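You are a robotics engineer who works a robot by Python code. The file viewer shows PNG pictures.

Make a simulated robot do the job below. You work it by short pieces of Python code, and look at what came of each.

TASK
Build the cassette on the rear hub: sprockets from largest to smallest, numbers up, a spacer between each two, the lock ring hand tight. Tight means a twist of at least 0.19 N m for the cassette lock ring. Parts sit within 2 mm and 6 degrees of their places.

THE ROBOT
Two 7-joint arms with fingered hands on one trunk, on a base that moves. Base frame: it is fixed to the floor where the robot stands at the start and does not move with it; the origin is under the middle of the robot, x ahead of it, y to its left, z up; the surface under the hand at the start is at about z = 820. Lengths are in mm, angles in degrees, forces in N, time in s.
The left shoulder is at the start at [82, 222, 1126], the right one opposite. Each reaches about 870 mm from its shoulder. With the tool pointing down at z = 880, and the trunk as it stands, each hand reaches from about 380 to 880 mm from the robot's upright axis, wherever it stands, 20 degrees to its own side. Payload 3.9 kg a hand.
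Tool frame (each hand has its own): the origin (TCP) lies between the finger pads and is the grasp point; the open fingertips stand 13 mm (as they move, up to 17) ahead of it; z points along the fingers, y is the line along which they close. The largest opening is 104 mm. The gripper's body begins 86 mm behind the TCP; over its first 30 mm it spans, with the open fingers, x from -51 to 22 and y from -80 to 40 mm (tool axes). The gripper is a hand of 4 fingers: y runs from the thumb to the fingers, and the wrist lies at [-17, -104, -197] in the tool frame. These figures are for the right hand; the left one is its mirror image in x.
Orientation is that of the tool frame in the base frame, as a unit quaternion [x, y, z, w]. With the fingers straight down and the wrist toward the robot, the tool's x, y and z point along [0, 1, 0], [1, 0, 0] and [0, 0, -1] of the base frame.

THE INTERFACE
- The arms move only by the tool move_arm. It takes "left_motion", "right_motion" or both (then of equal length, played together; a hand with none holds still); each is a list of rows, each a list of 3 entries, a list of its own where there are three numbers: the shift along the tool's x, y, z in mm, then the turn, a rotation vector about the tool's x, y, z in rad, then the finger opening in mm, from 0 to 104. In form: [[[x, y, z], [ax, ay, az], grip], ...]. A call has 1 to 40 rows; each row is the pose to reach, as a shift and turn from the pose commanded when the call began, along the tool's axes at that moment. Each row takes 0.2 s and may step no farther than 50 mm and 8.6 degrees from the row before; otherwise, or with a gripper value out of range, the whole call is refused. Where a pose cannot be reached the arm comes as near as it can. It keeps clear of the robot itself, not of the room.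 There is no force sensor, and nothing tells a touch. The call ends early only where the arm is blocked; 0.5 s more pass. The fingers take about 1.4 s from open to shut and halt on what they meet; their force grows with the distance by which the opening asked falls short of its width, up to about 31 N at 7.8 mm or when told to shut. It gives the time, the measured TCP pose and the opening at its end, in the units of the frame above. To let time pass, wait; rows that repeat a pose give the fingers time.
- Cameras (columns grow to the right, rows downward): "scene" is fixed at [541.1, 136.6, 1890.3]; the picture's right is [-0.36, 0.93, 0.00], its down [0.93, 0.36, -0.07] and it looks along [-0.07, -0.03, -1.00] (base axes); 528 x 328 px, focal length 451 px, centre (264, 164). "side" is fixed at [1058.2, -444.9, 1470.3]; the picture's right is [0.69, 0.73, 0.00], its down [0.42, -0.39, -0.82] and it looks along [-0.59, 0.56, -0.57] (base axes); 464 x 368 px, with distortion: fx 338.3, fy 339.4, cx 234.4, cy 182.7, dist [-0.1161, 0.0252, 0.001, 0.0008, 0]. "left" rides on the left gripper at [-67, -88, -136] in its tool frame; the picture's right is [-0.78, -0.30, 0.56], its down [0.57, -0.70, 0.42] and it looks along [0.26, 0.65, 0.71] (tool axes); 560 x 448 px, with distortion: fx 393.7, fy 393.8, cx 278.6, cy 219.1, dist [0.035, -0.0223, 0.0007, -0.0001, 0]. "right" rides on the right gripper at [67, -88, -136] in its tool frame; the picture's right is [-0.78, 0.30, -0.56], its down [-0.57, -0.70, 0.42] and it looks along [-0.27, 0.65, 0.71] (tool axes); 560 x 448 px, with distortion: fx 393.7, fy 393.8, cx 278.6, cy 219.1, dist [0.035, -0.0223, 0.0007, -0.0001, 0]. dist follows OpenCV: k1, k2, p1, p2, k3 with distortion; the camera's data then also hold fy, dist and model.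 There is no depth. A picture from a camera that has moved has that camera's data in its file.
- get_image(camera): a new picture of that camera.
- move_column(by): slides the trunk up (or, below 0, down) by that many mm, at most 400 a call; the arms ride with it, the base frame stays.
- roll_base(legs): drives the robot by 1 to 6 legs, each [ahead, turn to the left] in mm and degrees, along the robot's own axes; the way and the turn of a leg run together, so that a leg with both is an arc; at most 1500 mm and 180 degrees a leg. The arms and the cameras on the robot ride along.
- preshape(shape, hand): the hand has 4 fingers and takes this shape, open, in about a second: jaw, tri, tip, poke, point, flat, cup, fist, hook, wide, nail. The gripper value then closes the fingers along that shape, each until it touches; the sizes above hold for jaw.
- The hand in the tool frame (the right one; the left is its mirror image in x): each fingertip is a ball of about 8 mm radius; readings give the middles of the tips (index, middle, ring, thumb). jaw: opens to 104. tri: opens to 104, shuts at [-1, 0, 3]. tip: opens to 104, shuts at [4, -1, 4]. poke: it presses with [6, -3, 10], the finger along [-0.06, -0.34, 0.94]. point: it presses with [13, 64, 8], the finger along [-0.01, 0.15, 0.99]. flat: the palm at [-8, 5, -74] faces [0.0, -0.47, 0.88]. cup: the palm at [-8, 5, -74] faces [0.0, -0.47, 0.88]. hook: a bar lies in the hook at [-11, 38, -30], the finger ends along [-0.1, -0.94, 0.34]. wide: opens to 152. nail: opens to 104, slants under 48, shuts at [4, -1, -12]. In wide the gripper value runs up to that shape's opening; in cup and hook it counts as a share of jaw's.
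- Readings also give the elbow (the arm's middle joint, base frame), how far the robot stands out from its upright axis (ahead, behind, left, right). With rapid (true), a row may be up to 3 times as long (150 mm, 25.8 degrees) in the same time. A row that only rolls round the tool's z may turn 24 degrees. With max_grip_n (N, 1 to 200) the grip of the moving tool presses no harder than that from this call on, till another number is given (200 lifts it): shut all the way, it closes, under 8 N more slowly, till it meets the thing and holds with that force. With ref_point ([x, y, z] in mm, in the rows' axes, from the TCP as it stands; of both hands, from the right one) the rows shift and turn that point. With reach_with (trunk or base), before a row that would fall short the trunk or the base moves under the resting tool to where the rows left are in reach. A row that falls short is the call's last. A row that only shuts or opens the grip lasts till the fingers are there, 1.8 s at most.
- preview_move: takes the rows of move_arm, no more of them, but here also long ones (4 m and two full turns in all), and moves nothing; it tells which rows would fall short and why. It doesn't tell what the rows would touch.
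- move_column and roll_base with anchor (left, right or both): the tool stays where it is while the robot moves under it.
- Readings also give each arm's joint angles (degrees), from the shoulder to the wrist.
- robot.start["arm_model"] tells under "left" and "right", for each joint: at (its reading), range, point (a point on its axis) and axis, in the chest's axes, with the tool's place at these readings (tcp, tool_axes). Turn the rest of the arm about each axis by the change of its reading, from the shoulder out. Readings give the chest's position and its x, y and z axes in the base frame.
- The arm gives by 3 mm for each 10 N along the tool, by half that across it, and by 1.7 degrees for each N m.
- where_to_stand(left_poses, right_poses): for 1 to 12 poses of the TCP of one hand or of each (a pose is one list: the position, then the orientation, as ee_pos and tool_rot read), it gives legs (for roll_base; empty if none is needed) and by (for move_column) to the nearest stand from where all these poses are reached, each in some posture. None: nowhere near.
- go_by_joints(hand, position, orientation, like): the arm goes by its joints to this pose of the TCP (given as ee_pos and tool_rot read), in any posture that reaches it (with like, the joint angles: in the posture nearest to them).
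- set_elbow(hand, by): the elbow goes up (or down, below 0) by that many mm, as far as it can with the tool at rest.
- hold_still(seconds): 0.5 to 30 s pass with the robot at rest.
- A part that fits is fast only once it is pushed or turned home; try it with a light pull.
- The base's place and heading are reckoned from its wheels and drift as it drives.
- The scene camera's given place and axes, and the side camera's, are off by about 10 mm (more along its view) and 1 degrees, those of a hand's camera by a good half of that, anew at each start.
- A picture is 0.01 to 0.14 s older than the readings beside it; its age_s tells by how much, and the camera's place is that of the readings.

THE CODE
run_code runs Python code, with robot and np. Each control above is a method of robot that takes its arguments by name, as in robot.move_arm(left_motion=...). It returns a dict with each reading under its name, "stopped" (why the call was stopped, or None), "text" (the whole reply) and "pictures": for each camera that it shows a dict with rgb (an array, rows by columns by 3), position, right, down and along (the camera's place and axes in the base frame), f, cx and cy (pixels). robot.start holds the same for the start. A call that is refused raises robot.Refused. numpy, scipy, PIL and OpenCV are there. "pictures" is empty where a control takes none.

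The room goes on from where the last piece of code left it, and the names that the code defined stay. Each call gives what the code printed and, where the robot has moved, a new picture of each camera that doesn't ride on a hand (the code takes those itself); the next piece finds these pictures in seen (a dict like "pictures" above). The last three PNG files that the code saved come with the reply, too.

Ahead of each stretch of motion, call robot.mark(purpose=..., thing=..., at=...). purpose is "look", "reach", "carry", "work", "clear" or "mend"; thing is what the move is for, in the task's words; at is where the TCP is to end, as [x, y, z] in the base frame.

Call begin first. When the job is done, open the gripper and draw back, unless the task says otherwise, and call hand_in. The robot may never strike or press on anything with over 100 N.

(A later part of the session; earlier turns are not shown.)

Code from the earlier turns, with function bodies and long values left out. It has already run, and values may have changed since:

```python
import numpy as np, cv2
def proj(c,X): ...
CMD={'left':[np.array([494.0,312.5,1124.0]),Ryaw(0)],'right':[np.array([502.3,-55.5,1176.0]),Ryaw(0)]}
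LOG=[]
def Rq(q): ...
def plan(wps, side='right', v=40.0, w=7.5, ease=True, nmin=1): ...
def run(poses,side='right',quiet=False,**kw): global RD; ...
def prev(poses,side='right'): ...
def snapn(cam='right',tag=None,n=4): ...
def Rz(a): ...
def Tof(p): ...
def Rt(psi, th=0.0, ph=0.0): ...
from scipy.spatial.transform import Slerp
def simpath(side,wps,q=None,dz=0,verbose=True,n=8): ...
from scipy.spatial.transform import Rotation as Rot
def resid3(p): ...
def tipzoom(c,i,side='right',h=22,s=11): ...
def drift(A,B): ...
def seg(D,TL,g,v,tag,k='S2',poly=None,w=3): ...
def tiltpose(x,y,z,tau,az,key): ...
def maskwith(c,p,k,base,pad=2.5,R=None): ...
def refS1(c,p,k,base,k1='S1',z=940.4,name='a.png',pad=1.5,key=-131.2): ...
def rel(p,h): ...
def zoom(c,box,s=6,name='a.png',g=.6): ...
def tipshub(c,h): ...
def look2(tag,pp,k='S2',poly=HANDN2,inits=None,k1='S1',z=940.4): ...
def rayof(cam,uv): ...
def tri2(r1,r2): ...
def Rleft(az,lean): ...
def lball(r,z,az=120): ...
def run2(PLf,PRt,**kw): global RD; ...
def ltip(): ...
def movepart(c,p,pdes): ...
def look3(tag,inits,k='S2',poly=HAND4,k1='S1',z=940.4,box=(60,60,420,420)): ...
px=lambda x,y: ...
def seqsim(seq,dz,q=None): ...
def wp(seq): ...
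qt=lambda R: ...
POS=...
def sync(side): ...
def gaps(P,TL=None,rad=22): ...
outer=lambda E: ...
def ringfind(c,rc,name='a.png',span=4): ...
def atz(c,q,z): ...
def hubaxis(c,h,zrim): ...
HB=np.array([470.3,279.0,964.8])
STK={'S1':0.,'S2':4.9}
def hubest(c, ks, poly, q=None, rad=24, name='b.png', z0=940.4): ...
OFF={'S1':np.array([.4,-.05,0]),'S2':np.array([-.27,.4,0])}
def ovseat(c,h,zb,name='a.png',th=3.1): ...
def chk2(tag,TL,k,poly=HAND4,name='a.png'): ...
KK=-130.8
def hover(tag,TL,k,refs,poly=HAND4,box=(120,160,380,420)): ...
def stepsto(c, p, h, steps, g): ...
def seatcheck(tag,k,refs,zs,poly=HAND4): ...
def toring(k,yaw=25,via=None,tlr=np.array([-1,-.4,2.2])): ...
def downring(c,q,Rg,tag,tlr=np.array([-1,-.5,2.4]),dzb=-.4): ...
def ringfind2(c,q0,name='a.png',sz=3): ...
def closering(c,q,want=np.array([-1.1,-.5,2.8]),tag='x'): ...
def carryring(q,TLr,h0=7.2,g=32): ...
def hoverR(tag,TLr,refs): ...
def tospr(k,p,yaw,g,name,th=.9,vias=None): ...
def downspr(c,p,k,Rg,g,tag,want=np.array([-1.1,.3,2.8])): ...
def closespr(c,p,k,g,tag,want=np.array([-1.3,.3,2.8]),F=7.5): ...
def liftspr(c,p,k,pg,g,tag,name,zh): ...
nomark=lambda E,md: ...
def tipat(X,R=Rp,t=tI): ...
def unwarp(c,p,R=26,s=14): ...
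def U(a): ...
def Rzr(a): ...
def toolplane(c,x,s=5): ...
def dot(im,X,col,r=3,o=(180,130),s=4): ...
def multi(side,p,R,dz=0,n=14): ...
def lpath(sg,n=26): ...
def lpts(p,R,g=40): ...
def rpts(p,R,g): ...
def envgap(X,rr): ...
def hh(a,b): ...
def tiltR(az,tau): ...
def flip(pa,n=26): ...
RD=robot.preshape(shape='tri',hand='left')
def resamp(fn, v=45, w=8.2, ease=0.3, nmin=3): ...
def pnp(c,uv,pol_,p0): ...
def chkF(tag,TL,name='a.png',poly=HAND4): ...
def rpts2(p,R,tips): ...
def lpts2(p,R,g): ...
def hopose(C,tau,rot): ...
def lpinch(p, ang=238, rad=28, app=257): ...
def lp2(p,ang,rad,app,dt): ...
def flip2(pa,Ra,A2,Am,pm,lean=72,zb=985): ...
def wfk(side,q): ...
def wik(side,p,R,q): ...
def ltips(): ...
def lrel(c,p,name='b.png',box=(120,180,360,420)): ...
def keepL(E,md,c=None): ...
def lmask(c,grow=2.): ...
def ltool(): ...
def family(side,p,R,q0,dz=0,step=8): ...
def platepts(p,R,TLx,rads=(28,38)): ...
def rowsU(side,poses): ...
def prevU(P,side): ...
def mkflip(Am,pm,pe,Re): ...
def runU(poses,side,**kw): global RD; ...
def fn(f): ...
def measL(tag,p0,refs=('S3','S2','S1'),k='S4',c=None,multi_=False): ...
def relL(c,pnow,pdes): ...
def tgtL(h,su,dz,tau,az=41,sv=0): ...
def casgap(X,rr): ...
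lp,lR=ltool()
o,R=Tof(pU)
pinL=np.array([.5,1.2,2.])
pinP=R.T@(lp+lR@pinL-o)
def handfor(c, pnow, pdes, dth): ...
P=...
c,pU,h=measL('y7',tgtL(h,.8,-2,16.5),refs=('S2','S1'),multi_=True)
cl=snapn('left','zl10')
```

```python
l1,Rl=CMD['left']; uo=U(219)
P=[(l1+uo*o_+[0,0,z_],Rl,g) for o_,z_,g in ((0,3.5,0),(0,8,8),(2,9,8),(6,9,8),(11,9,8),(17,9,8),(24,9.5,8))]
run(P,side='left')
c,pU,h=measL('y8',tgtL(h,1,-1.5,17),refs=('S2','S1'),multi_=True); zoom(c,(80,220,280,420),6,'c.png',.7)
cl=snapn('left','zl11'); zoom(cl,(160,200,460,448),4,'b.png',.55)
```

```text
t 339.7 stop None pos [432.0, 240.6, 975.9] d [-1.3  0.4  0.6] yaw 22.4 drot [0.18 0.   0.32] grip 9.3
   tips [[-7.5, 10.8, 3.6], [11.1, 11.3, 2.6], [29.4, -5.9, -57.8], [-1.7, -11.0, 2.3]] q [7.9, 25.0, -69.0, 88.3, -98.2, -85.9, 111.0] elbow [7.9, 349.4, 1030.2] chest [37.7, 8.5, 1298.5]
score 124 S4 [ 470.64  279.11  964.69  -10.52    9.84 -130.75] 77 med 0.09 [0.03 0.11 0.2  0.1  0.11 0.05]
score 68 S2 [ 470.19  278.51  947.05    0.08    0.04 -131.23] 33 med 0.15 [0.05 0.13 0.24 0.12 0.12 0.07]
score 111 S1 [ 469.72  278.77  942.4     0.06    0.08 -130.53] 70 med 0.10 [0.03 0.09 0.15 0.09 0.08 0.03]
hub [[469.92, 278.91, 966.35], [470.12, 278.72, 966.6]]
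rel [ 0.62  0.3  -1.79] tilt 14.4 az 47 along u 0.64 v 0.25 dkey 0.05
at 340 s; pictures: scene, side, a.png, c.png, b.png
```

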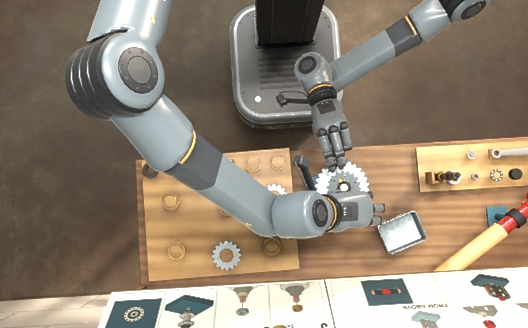

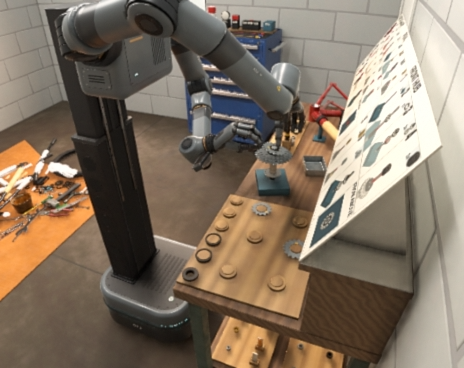

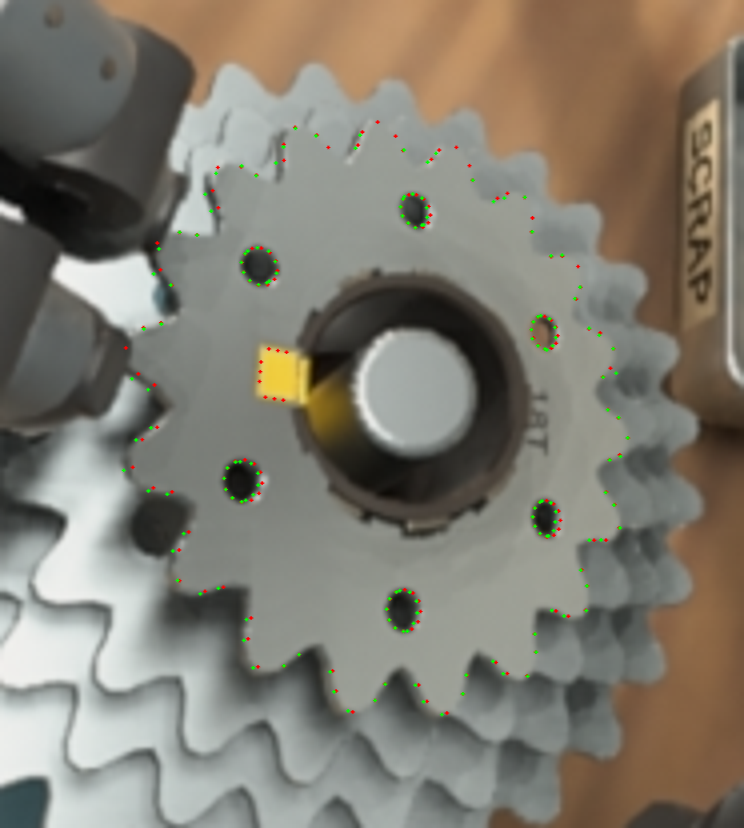

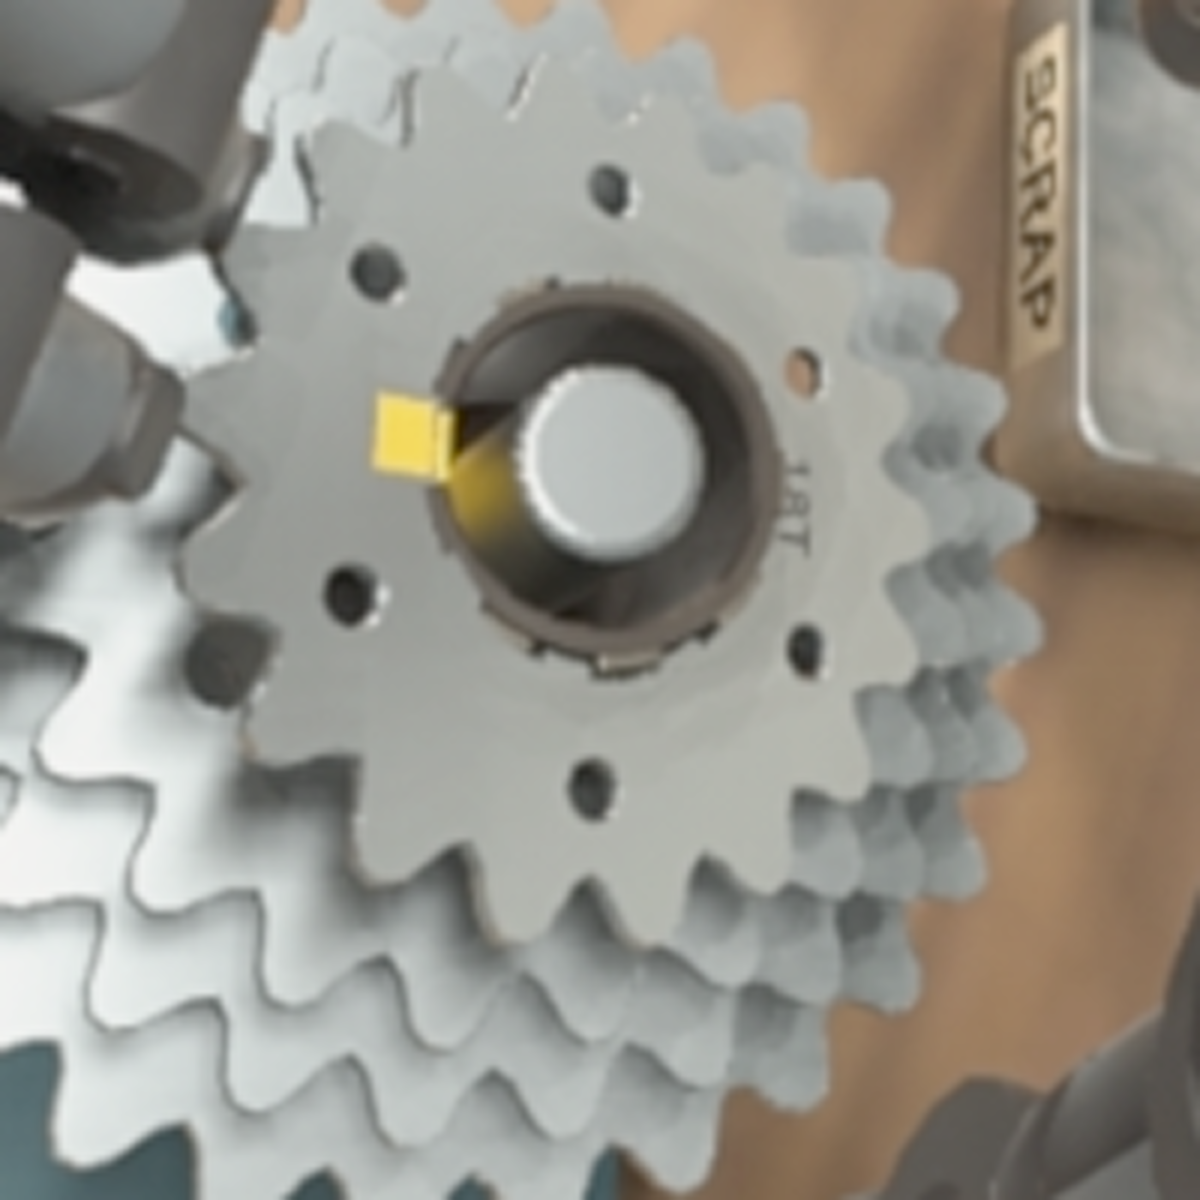

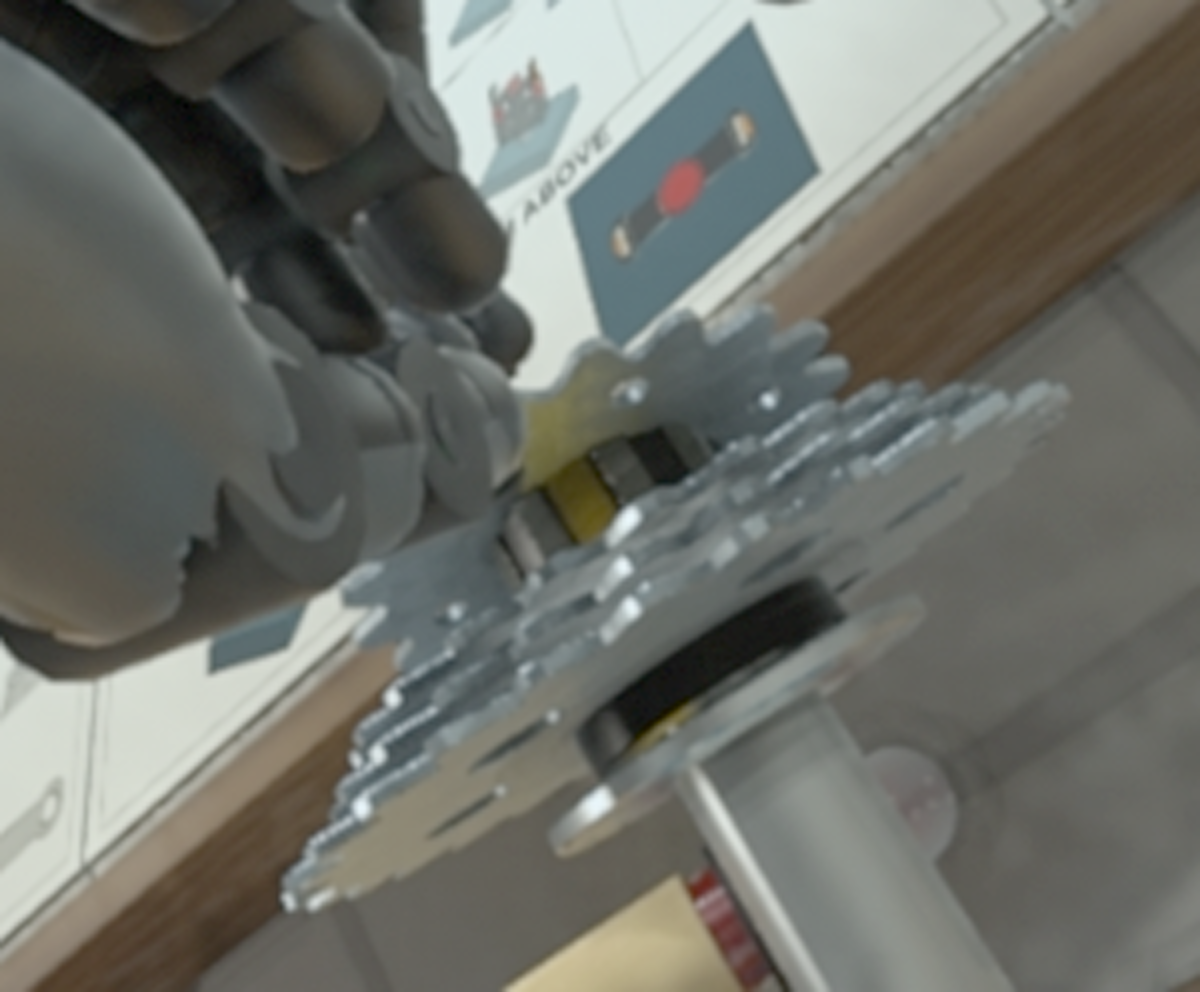

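```python
Rp=Rleft(222,43); gp=50; ft=np.array([1.,33.,3.8])
def fpose(r,z,az=227): return np.array([HB[0]-.2,HB[1]+.3,HB[2]+z])+U(az)*r-Rp@ft
l1,Rl=CMD['left']; tgt=fpose(29,16.5)
sl=Slerp([0,1],Rot.from_matrix([Rl,Rp]))
P=plan([(l1+uo*9+[0,0,2],sl(.3).as_matrix(),18),(l1*.3+tgt*.7+uo*12+[0,0,5],sl(.8).as_matrix(),42),(tgt,Rp,gp)],side='left',v=10,w=6.5)
ra=rpts2(*CMD['right'],RD['right_fingertips']); o,R=Tof(pU); o=o-[0,0,1.7]; plate=(o+np.array([U(a_)*r_ for a_ in range(0,360,10) for r_ in (22,28,33,38)])@R.T,np.zeros(144))
print([(round(casgap(*lpts2(*x)),1),round(hh(lpts2(*x),plate),1),round(hh(lpts2(*x),ra))) for x in P]); print('end',casgap(*lpts2(fpose(31,6),Rp,gp))); print(prev(P,'left')[:40])
```

```text
[(np.float64(10.0), np.float64(12.6), 67), (np.float64(12.8), np.float64(15.9), 68), (np.float64(12.9), np.float64(17.3), 67), (np.float64(14.9), np.float64(15.4), 65), (np.float64(17.6), np.float64(11.1), 63), (np.float64(14.5), np.float64(4.8), 59), (np.float64(10.8), np.float64(2.6), 55)]
end 7.711865915247635
every row is in reach
left fingertips at
at 340 s; pictures: scene, side
```

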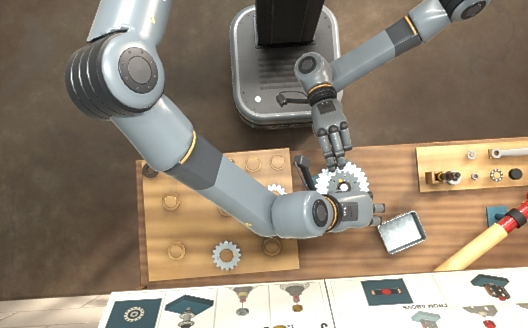

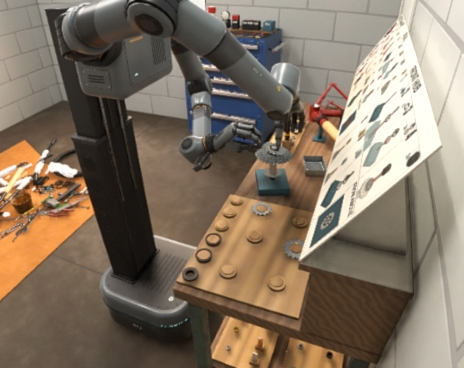

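```python
robot.mark(purpose='work',thing='18T sprocket',at=list(fpose(31,11.5).round()))
run(P+[(fpose(29.3,14.3),Rp,gp),(fpose(30.2,12.8),Rp,gp),(fpose(31.2,11.6),Rp,gp)],side='left')
c=snapn('right','y9',4); zoom(c,(80,220,280,420),6,'c.png',.7)
W=ltips()-HB; print([(round(np.hypot(*w[:2]),1),round(w[2],1)) for w in W])
cl=snapn('left','zl12'); zoom(cl,(160,160,460,408),4,'b.png',.55)
```

```text
t 342.0 stop None pos [429.5, 236.5, 958.7] d [-0.1 -1.4  2. ] yaw 42.1 drot [0.04 0.16 0.27] grip 49.2
   tips [[-10.3, 32.9, 4.3], [10.9, 32.4, 4.6], [30.4, -6.6, -53.7], [-0.5, -33.7, 3.4]] q [-0.7, 18.8, -62.8, 104.2, -72.4, -79.5, 90.9] elbow [-16.4, 302.2, 1016.2] chest [37.9, 8.6, 1298.3]
[(np.float64(34.8), np.float64(13.1)), (np.float64(32.6), np.float64(12.6)), (np.float64(103.6), np.float64(28.8)), (np.float64(81.3), np.float64(-31.5))]
at 342 s; pictures: scene, side, c.png, b.png
```

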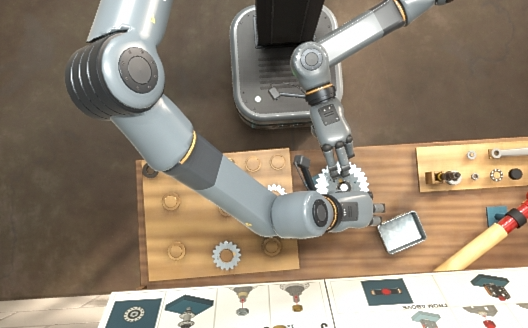

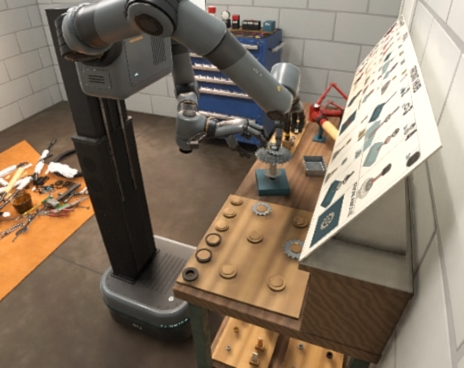

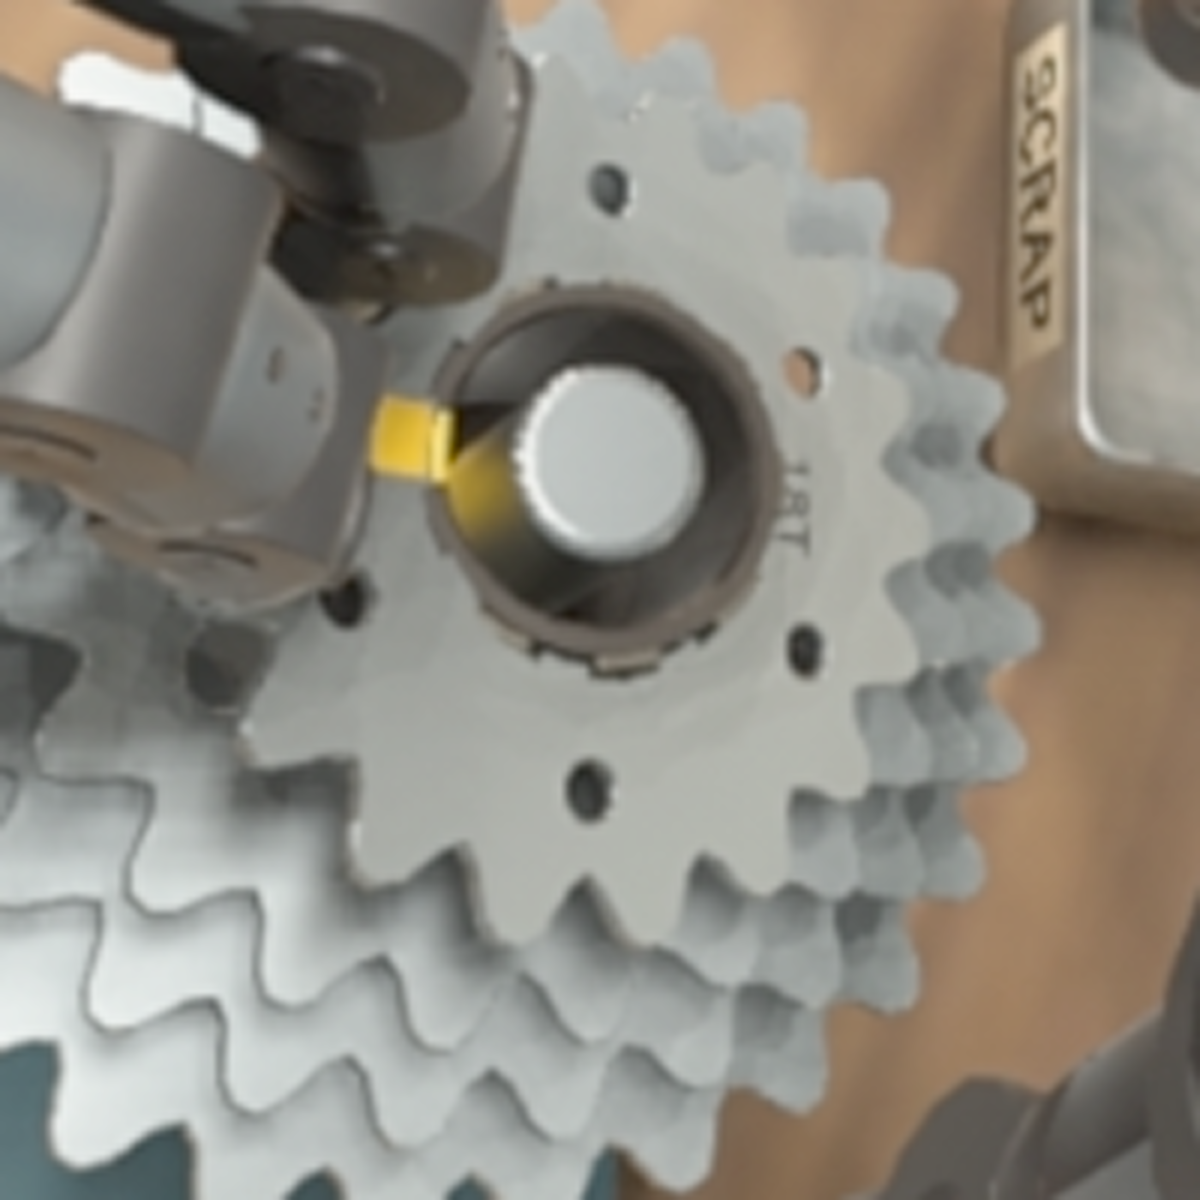

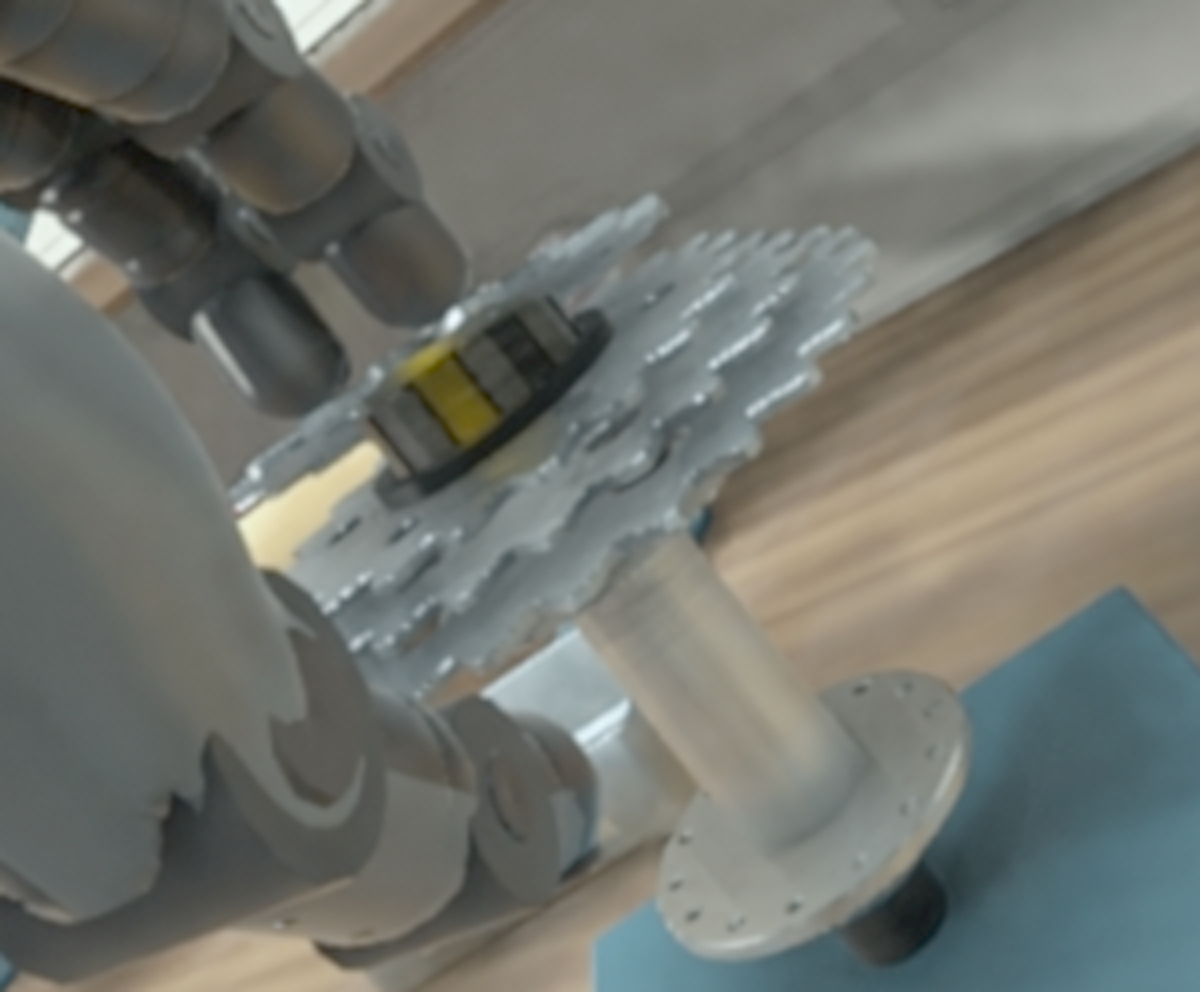

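```python
run([(fpose(31.8,10.4),Rp,gp),(fpose(32.5,9.1),Rp,gp)],side='left')
c,pU,h=measL('y10',tgtL(h,.3,-2,9,az=47),refs=('S2','S1'),multi_=True); zoom(c,(80,220,280,420),6,'c.png',.7)
W=ltips()-HB; print([(round(np.hypot(*w[:2]),1),round(w[2],1)) for w in W])
cl=snapn('left','zl13'); zoom(cl,(160,160,460,408),4,'b.png',.55)
```

```text
t 342.6 stop None pos [428.9, 235.1, 955.2] d [ 0.2 -1.8  1. ] yaw 42.1 drot [0.04 0.16 0.27] grip 49.5
   tips [[-10.3, 32.9, 4.3], [10.9, 32.4, 4.6], [30.4, -6.6, -53.7], [-0.5, -33.7, 3.4]] q [-0.8, 18.8, -62.9, 104.0, -72.6, -79.5, 91.4] elbow [-17.4, 305.4, 1016.6] chest [37.9, 8.6, 1298.2]
score 109 S4 [ 470.46  278.59  965.55   -6.24    7.19 -130.98] 71 med 0.13 [0.03 0.13 0.25 0.15 0.15 0.06]
score 69 S2 [ 470.32  278.28  948.      0.      0.44 -131.46] 35 med 0.31 [0.07 0.15 0.25 0.13 0.11 0.09]
score 109 S1 [ 469.85  278.86  942.06    0.1     0.13 -130.49] 70 med 0.09 [0.03 0.09 0.16 0.1  0.09 0.03]
hub [[470.05, 278.68, 967.3], [470.25, 278.81, 966.26]]
rel [ 0.31 -0.16 -1.23] tilt 9.5 az 41 along u 0.13 v 0.32 dkey -0.18
[(np.float64(36.4), np.float64(9.6)), (np.float64(33.9), np.float64(9.1)), (np.float64(104.8), np.float64(25.3)), (np.float64(82.7), np.float64(-35.0))]
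at 343 s; pictures: scene, side, a.png, c.png, b.png
```

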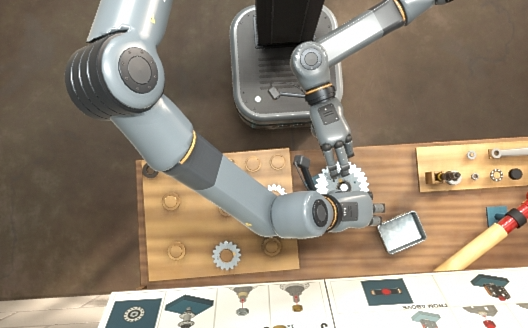

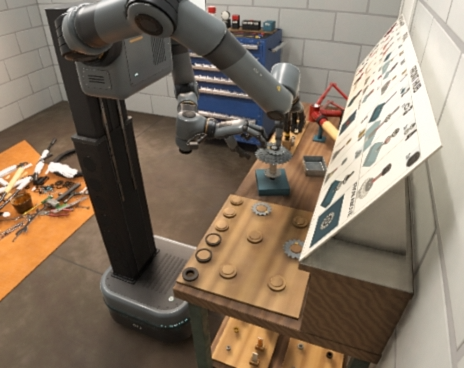

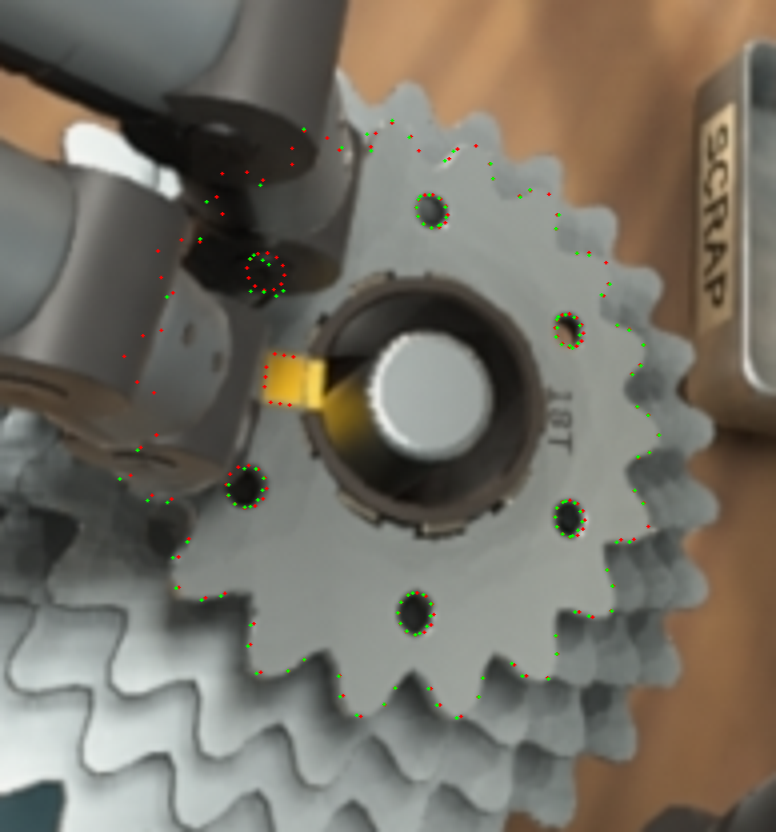

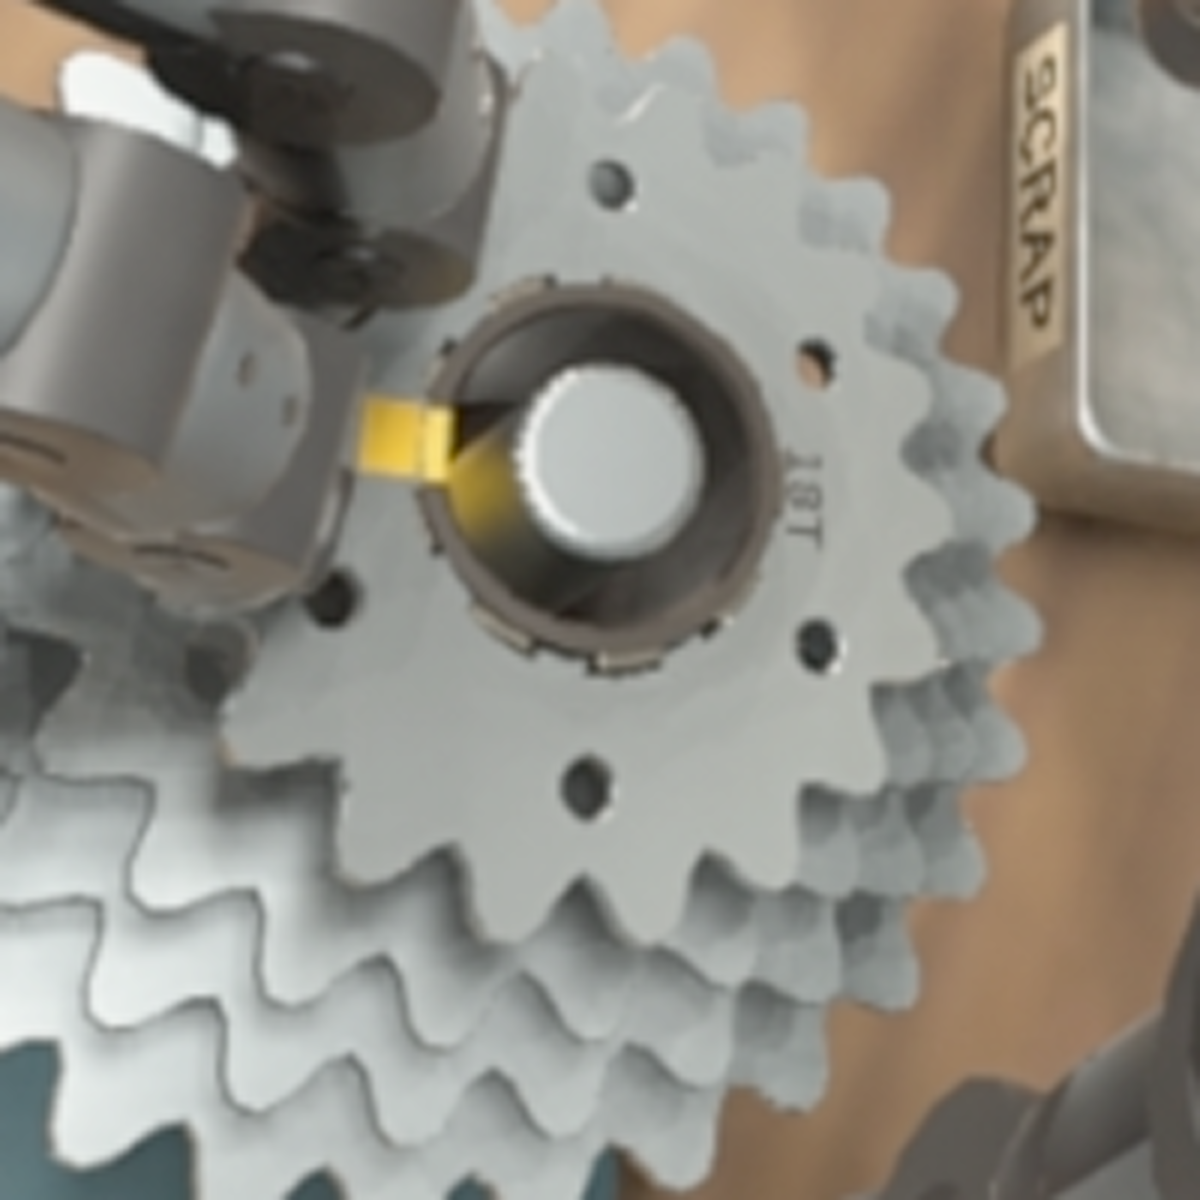

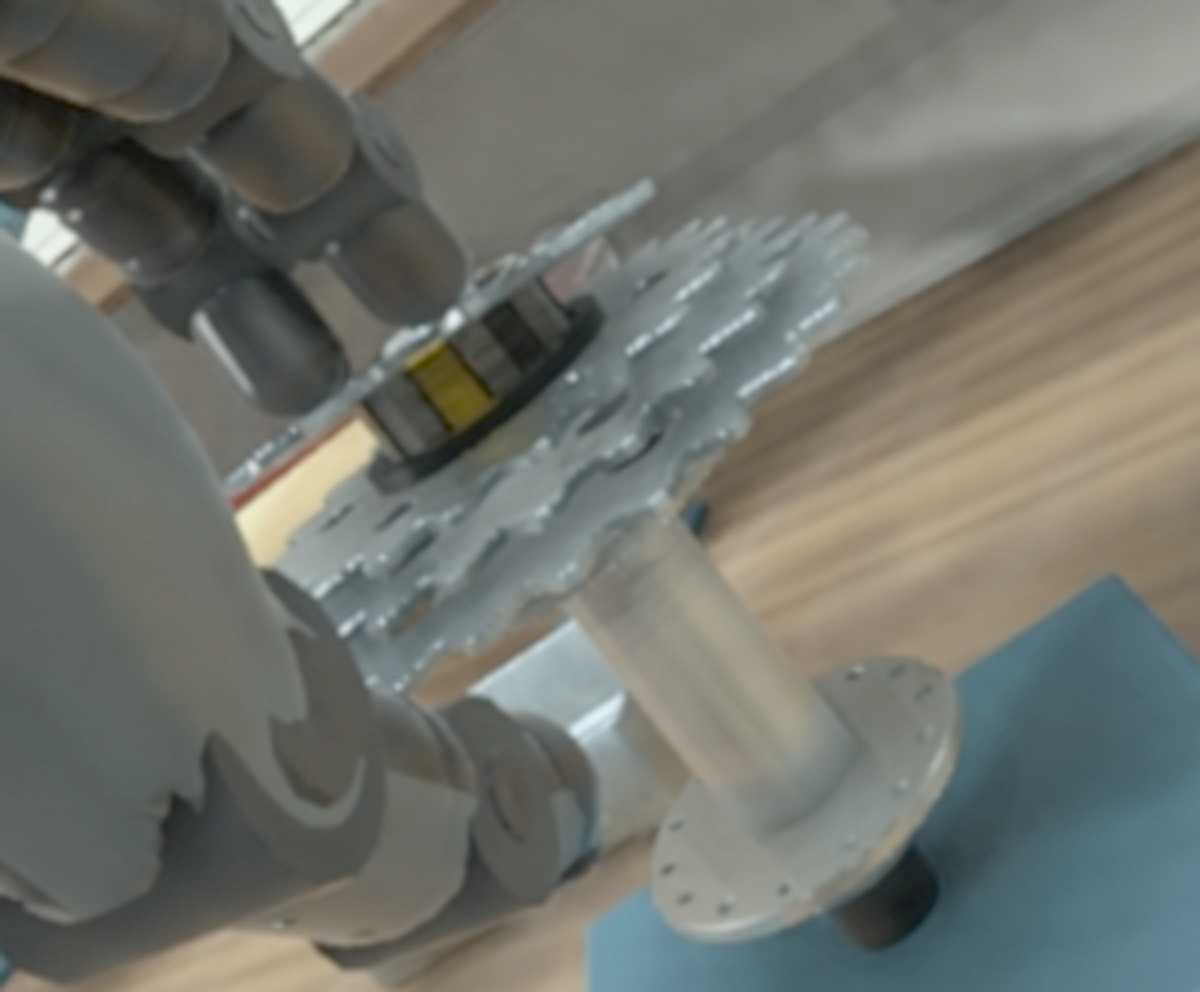

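```python
run([(fpose(32.5,7.7),Rp,gp),(fpose(32.5,6.2),Rp,gp)],side='left')
c=snapn('right','y11',4); zoom(c,(80,220,280,420),6,'c.png',.7)
cl=snapn('left','zl14'); zoom(cl,(160,160,460,408),4,'b.png',.55)
```

```text
t 343.3 stop None pos [429.3, 236.1, 953.0] d [ 0.6 -0.8  1.7] yaw 42.1 drot [0.04 0.16 0.27] grip 49.4
   tips [[-10.3, 32.9, 4.3], [10.9, 32.4, 4.6], [30.4, -6.6, -53.7], [-0.5, -33.7, 3.4]] q [-0.8, 18.7, -63.0, 103.3, -72.8, -79.4, 91.9] elbow [-16.6, 305.4, 1015.6] chest [37.9, 8.6, 1298.3]
at 343 s; pictures: scene, side, c.png, b.png
```

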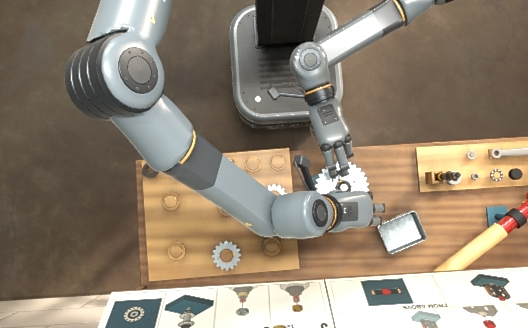

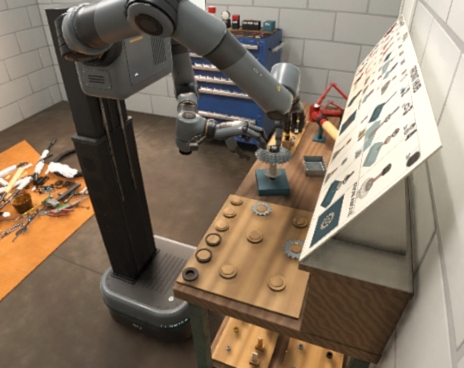

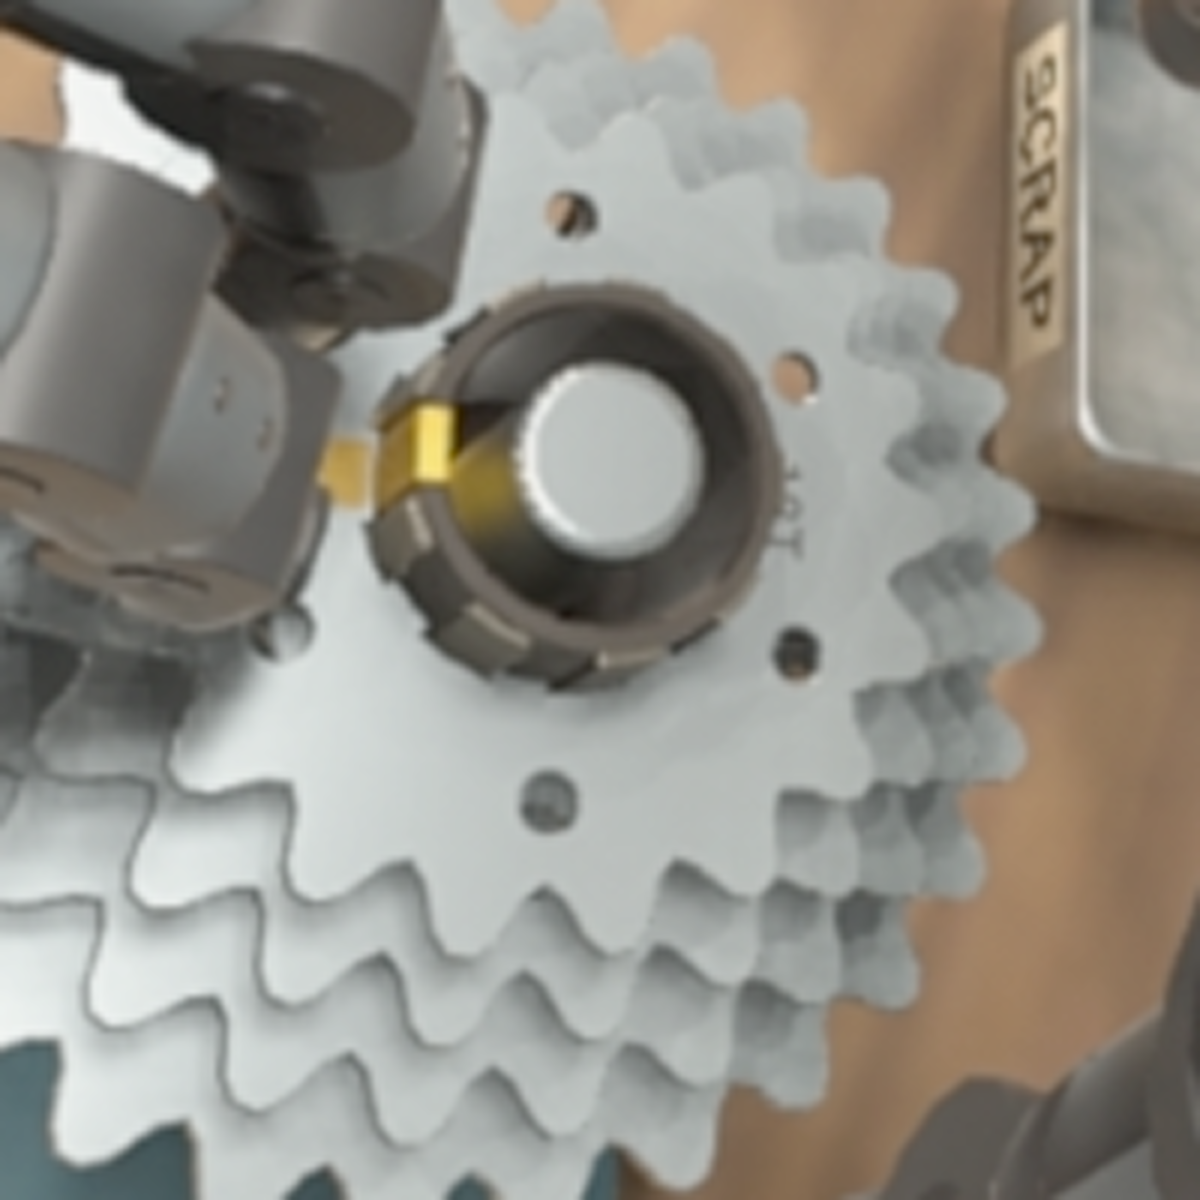

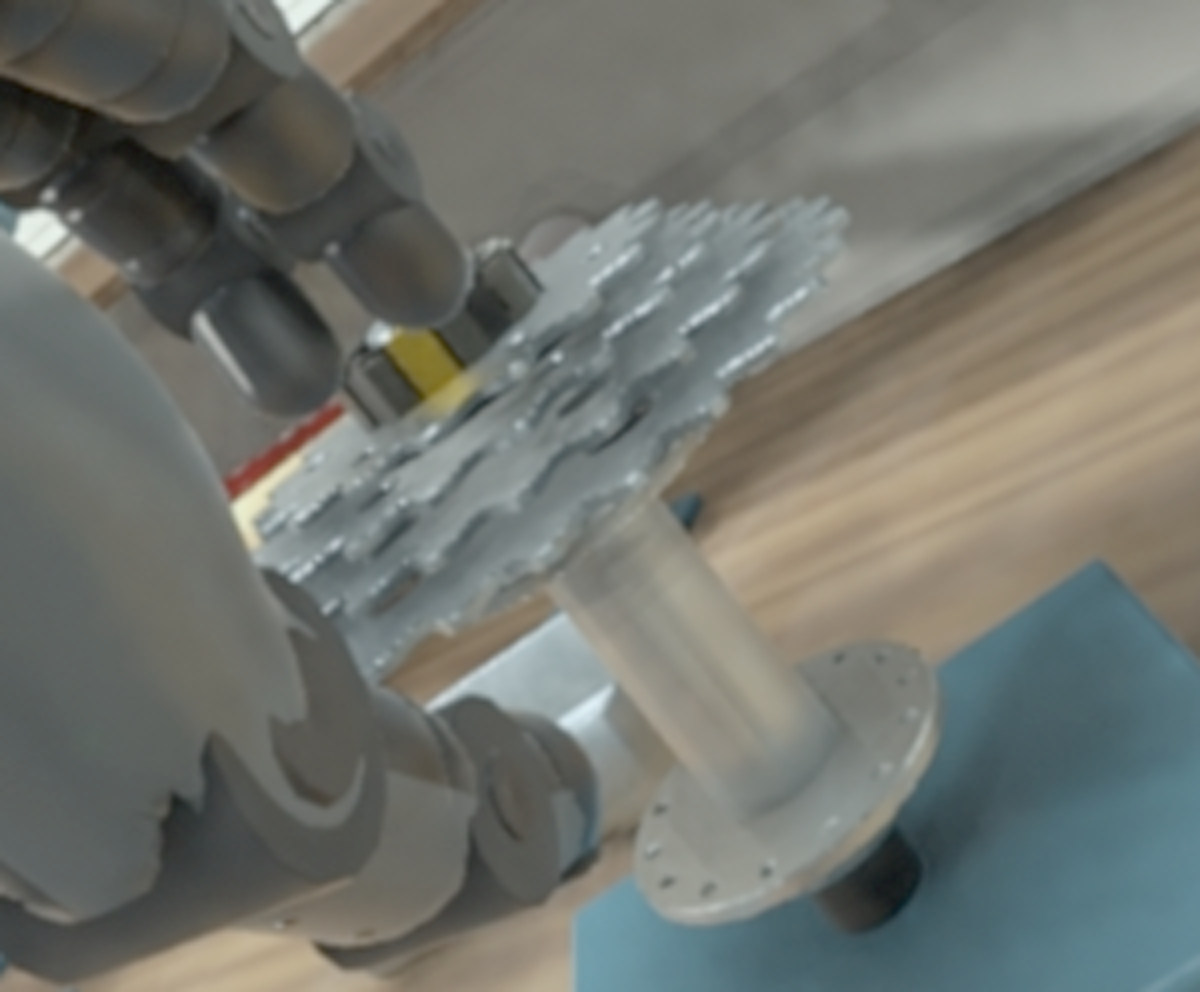

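```python
c,pU,h=measL('y11',np.array([470.2,279,957,0,0,KK]),refs=('S3','S2','S1'),c=c,multi_=True)
print([(x['tag'],x['rd']['right_shape'],x['rd']['right_grip_width']) for x in LOG if x['cam']=='right' and x['rd'].get('right_shape') in('tri','jaw','tip')][:60])
```

```text
score 95 S4 [ 469.89  278.73  957.22    0.39    0.31 -130.99] 78 med 0.20 [0.03 0.13 0.27 0.19 0.18 0.06]
score 54 S3 [ 470.07  279.44  951.45    0.14   -0.01 -131.02] 27 med 0.30 [0.06 0.17 0.27 0.13 0.13 0.1 ]
score 73 S2 [ 470.23  278.86  946.55    0.19   -0.06 -131.22] 32 med 0.24 [0.05 0.13 0.23 0.13 0.12 0.07]
score 109 S1 [ 469.69  278.98  942.22    0.11    0.09 -130.49] 66 med 0.10 [0.03 0.09 0.17 0.1  0.09 0.03]
hub [[470.27, 279.24, 965.75], [469.96, 279.26, 965.85], [470.09, 278.93, 966.42]]
rel [-0.22 -0.41 -8.78] tilt 0.5 az 308 along u 0.19 v 0.42 dkey -0.19
[(None, 'jaw', 103.5), ('c97', 'tri', 49.2), ('c98', 'tri', 46.9), ('c99', 'tri', 26.2), ('c100', 'tri', 25.7), ('c101', 'tri', 25.6), ('c102', 'tri', 11.7)]
at 343 s; pictures: a.png, b.png
```

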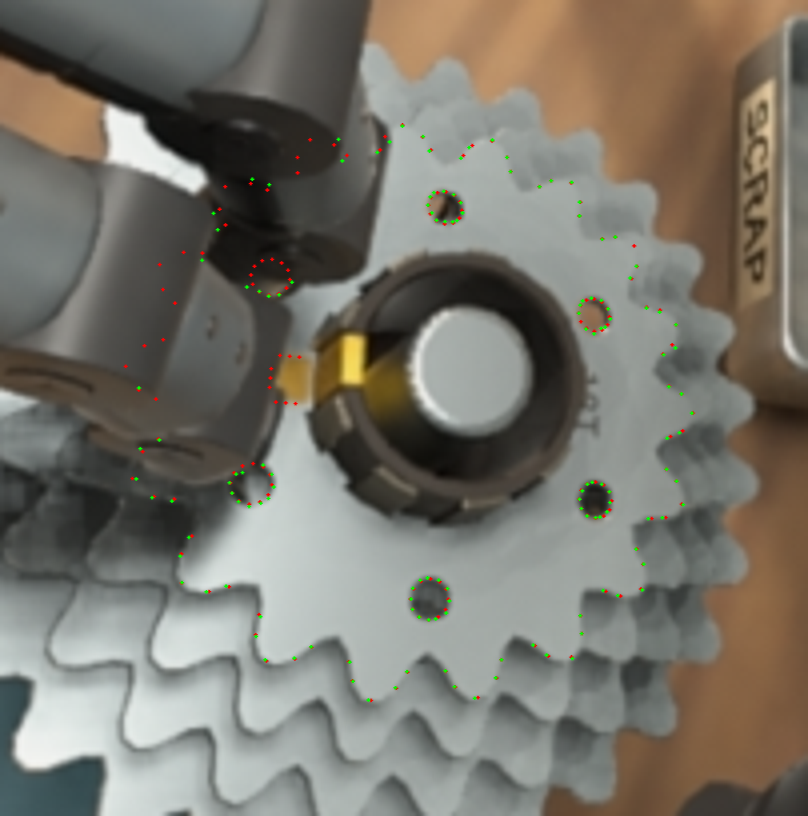

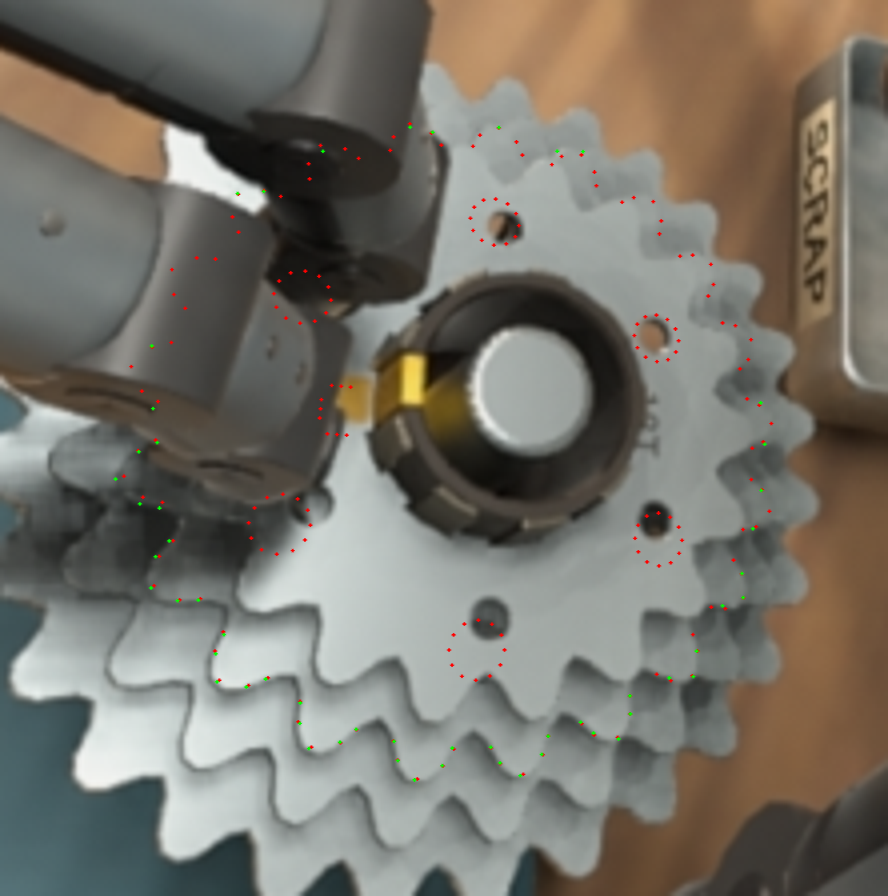

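```python
STK['S4']=14.9; OFF['S4']=np.array([.2,.3,0])
l1,Rl=CMD['left']
def lpark(az,r,z,lean=43): R=Rleft(az,lean); return np.array([HB[0],HB[1],z])+U(az)*r-R@ft,R
w1=lpark(220,60,990); w2=lpark(190,105,985); w3=lpark(146,125,962)
PL=plan([(*w1,50),(*w2,45),(*w3,40)],side='left',v=22,w=6.5)
p0,R0=CMD['right']; Rg=Rt(25,1.0); tlr=np.array([-1,-.4,2.2]); rc=POS['R2']+[-.8,0,.8]; hov=rc-Rg@tlr+[0,0,24]; print(POS['R2'])
PR=plan([(np.array([520,215,1012.]),Rt(100,.3),82),(np.array([545,80,965.]),Rt(62,1),66),(np.r_[hov[:2]+[2,14],900],Rt(31,1),58),(hov,Rg,56)],v=34,w=6.3)
n=max(len(PL),len(PR)); print(len(PL),len(PR)); PLx=PL+[PL[-1]]*(n-len(PL)); PRx=PR+[PR[-1]]*(n-len(PR))
print([round(hh(rpts(*b),lpts2(*a))) for a,b in zip(PLx,PRx)], np.array([envgap(*lpts2(*x)) for x in PL]).min(0).round(),min(casgap(*lpts2(*x)) for x in PL).round())
gaps(PR); print(prev(PR)[:25],prev(PL,'left')[:25])
for y in (-43,-13,25,73): print(y,hh(rpts(np.array([470,279,965.]),Rt(y),60),lpts2(*w3,40)).round())
cz=dict(cl); lp,lR=ltool(); dR=w3[1]@lR.T; cz['position']=w3[0]+dR@(np.array(cl['position'])-lp)
for k_ in('right','down','along'): cz[k_]=dR@np.array(cl[k_])
print('hub in left view',proj(cz,HB).round(),cz['position'].round())
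o=simpath('left',[(x[0],x[1]) for x in PL],verbose=False,n=2); print(o[-1][0].round())
```

```text
[543.54689166 -33.72612445 840.        ]
19 18
[61, 60, 60, 65, 79, 103, 133, 164, 192, 215, 240, 258, 275, 290, 302, 313, 320, 326, 334] [18. 14. 71. 64.] 19.0
rows 18 min gaps hand/body/wrist/cam/poster/part [ 40. 134. 139. 194.  94.  99.] from row 3 [ 40. 134. 150. 208. 102.  99.]
every row is in reach
rig left hand would fall shor
-43 74.0
-13 65.0
25 72.0
73 92.0
hub in left view [[288. 200.]] [175. 395. 982.]
[  72.   78. -132.  108. -107.  -54.  170.]
at 343 s; pictures: scene, side
```

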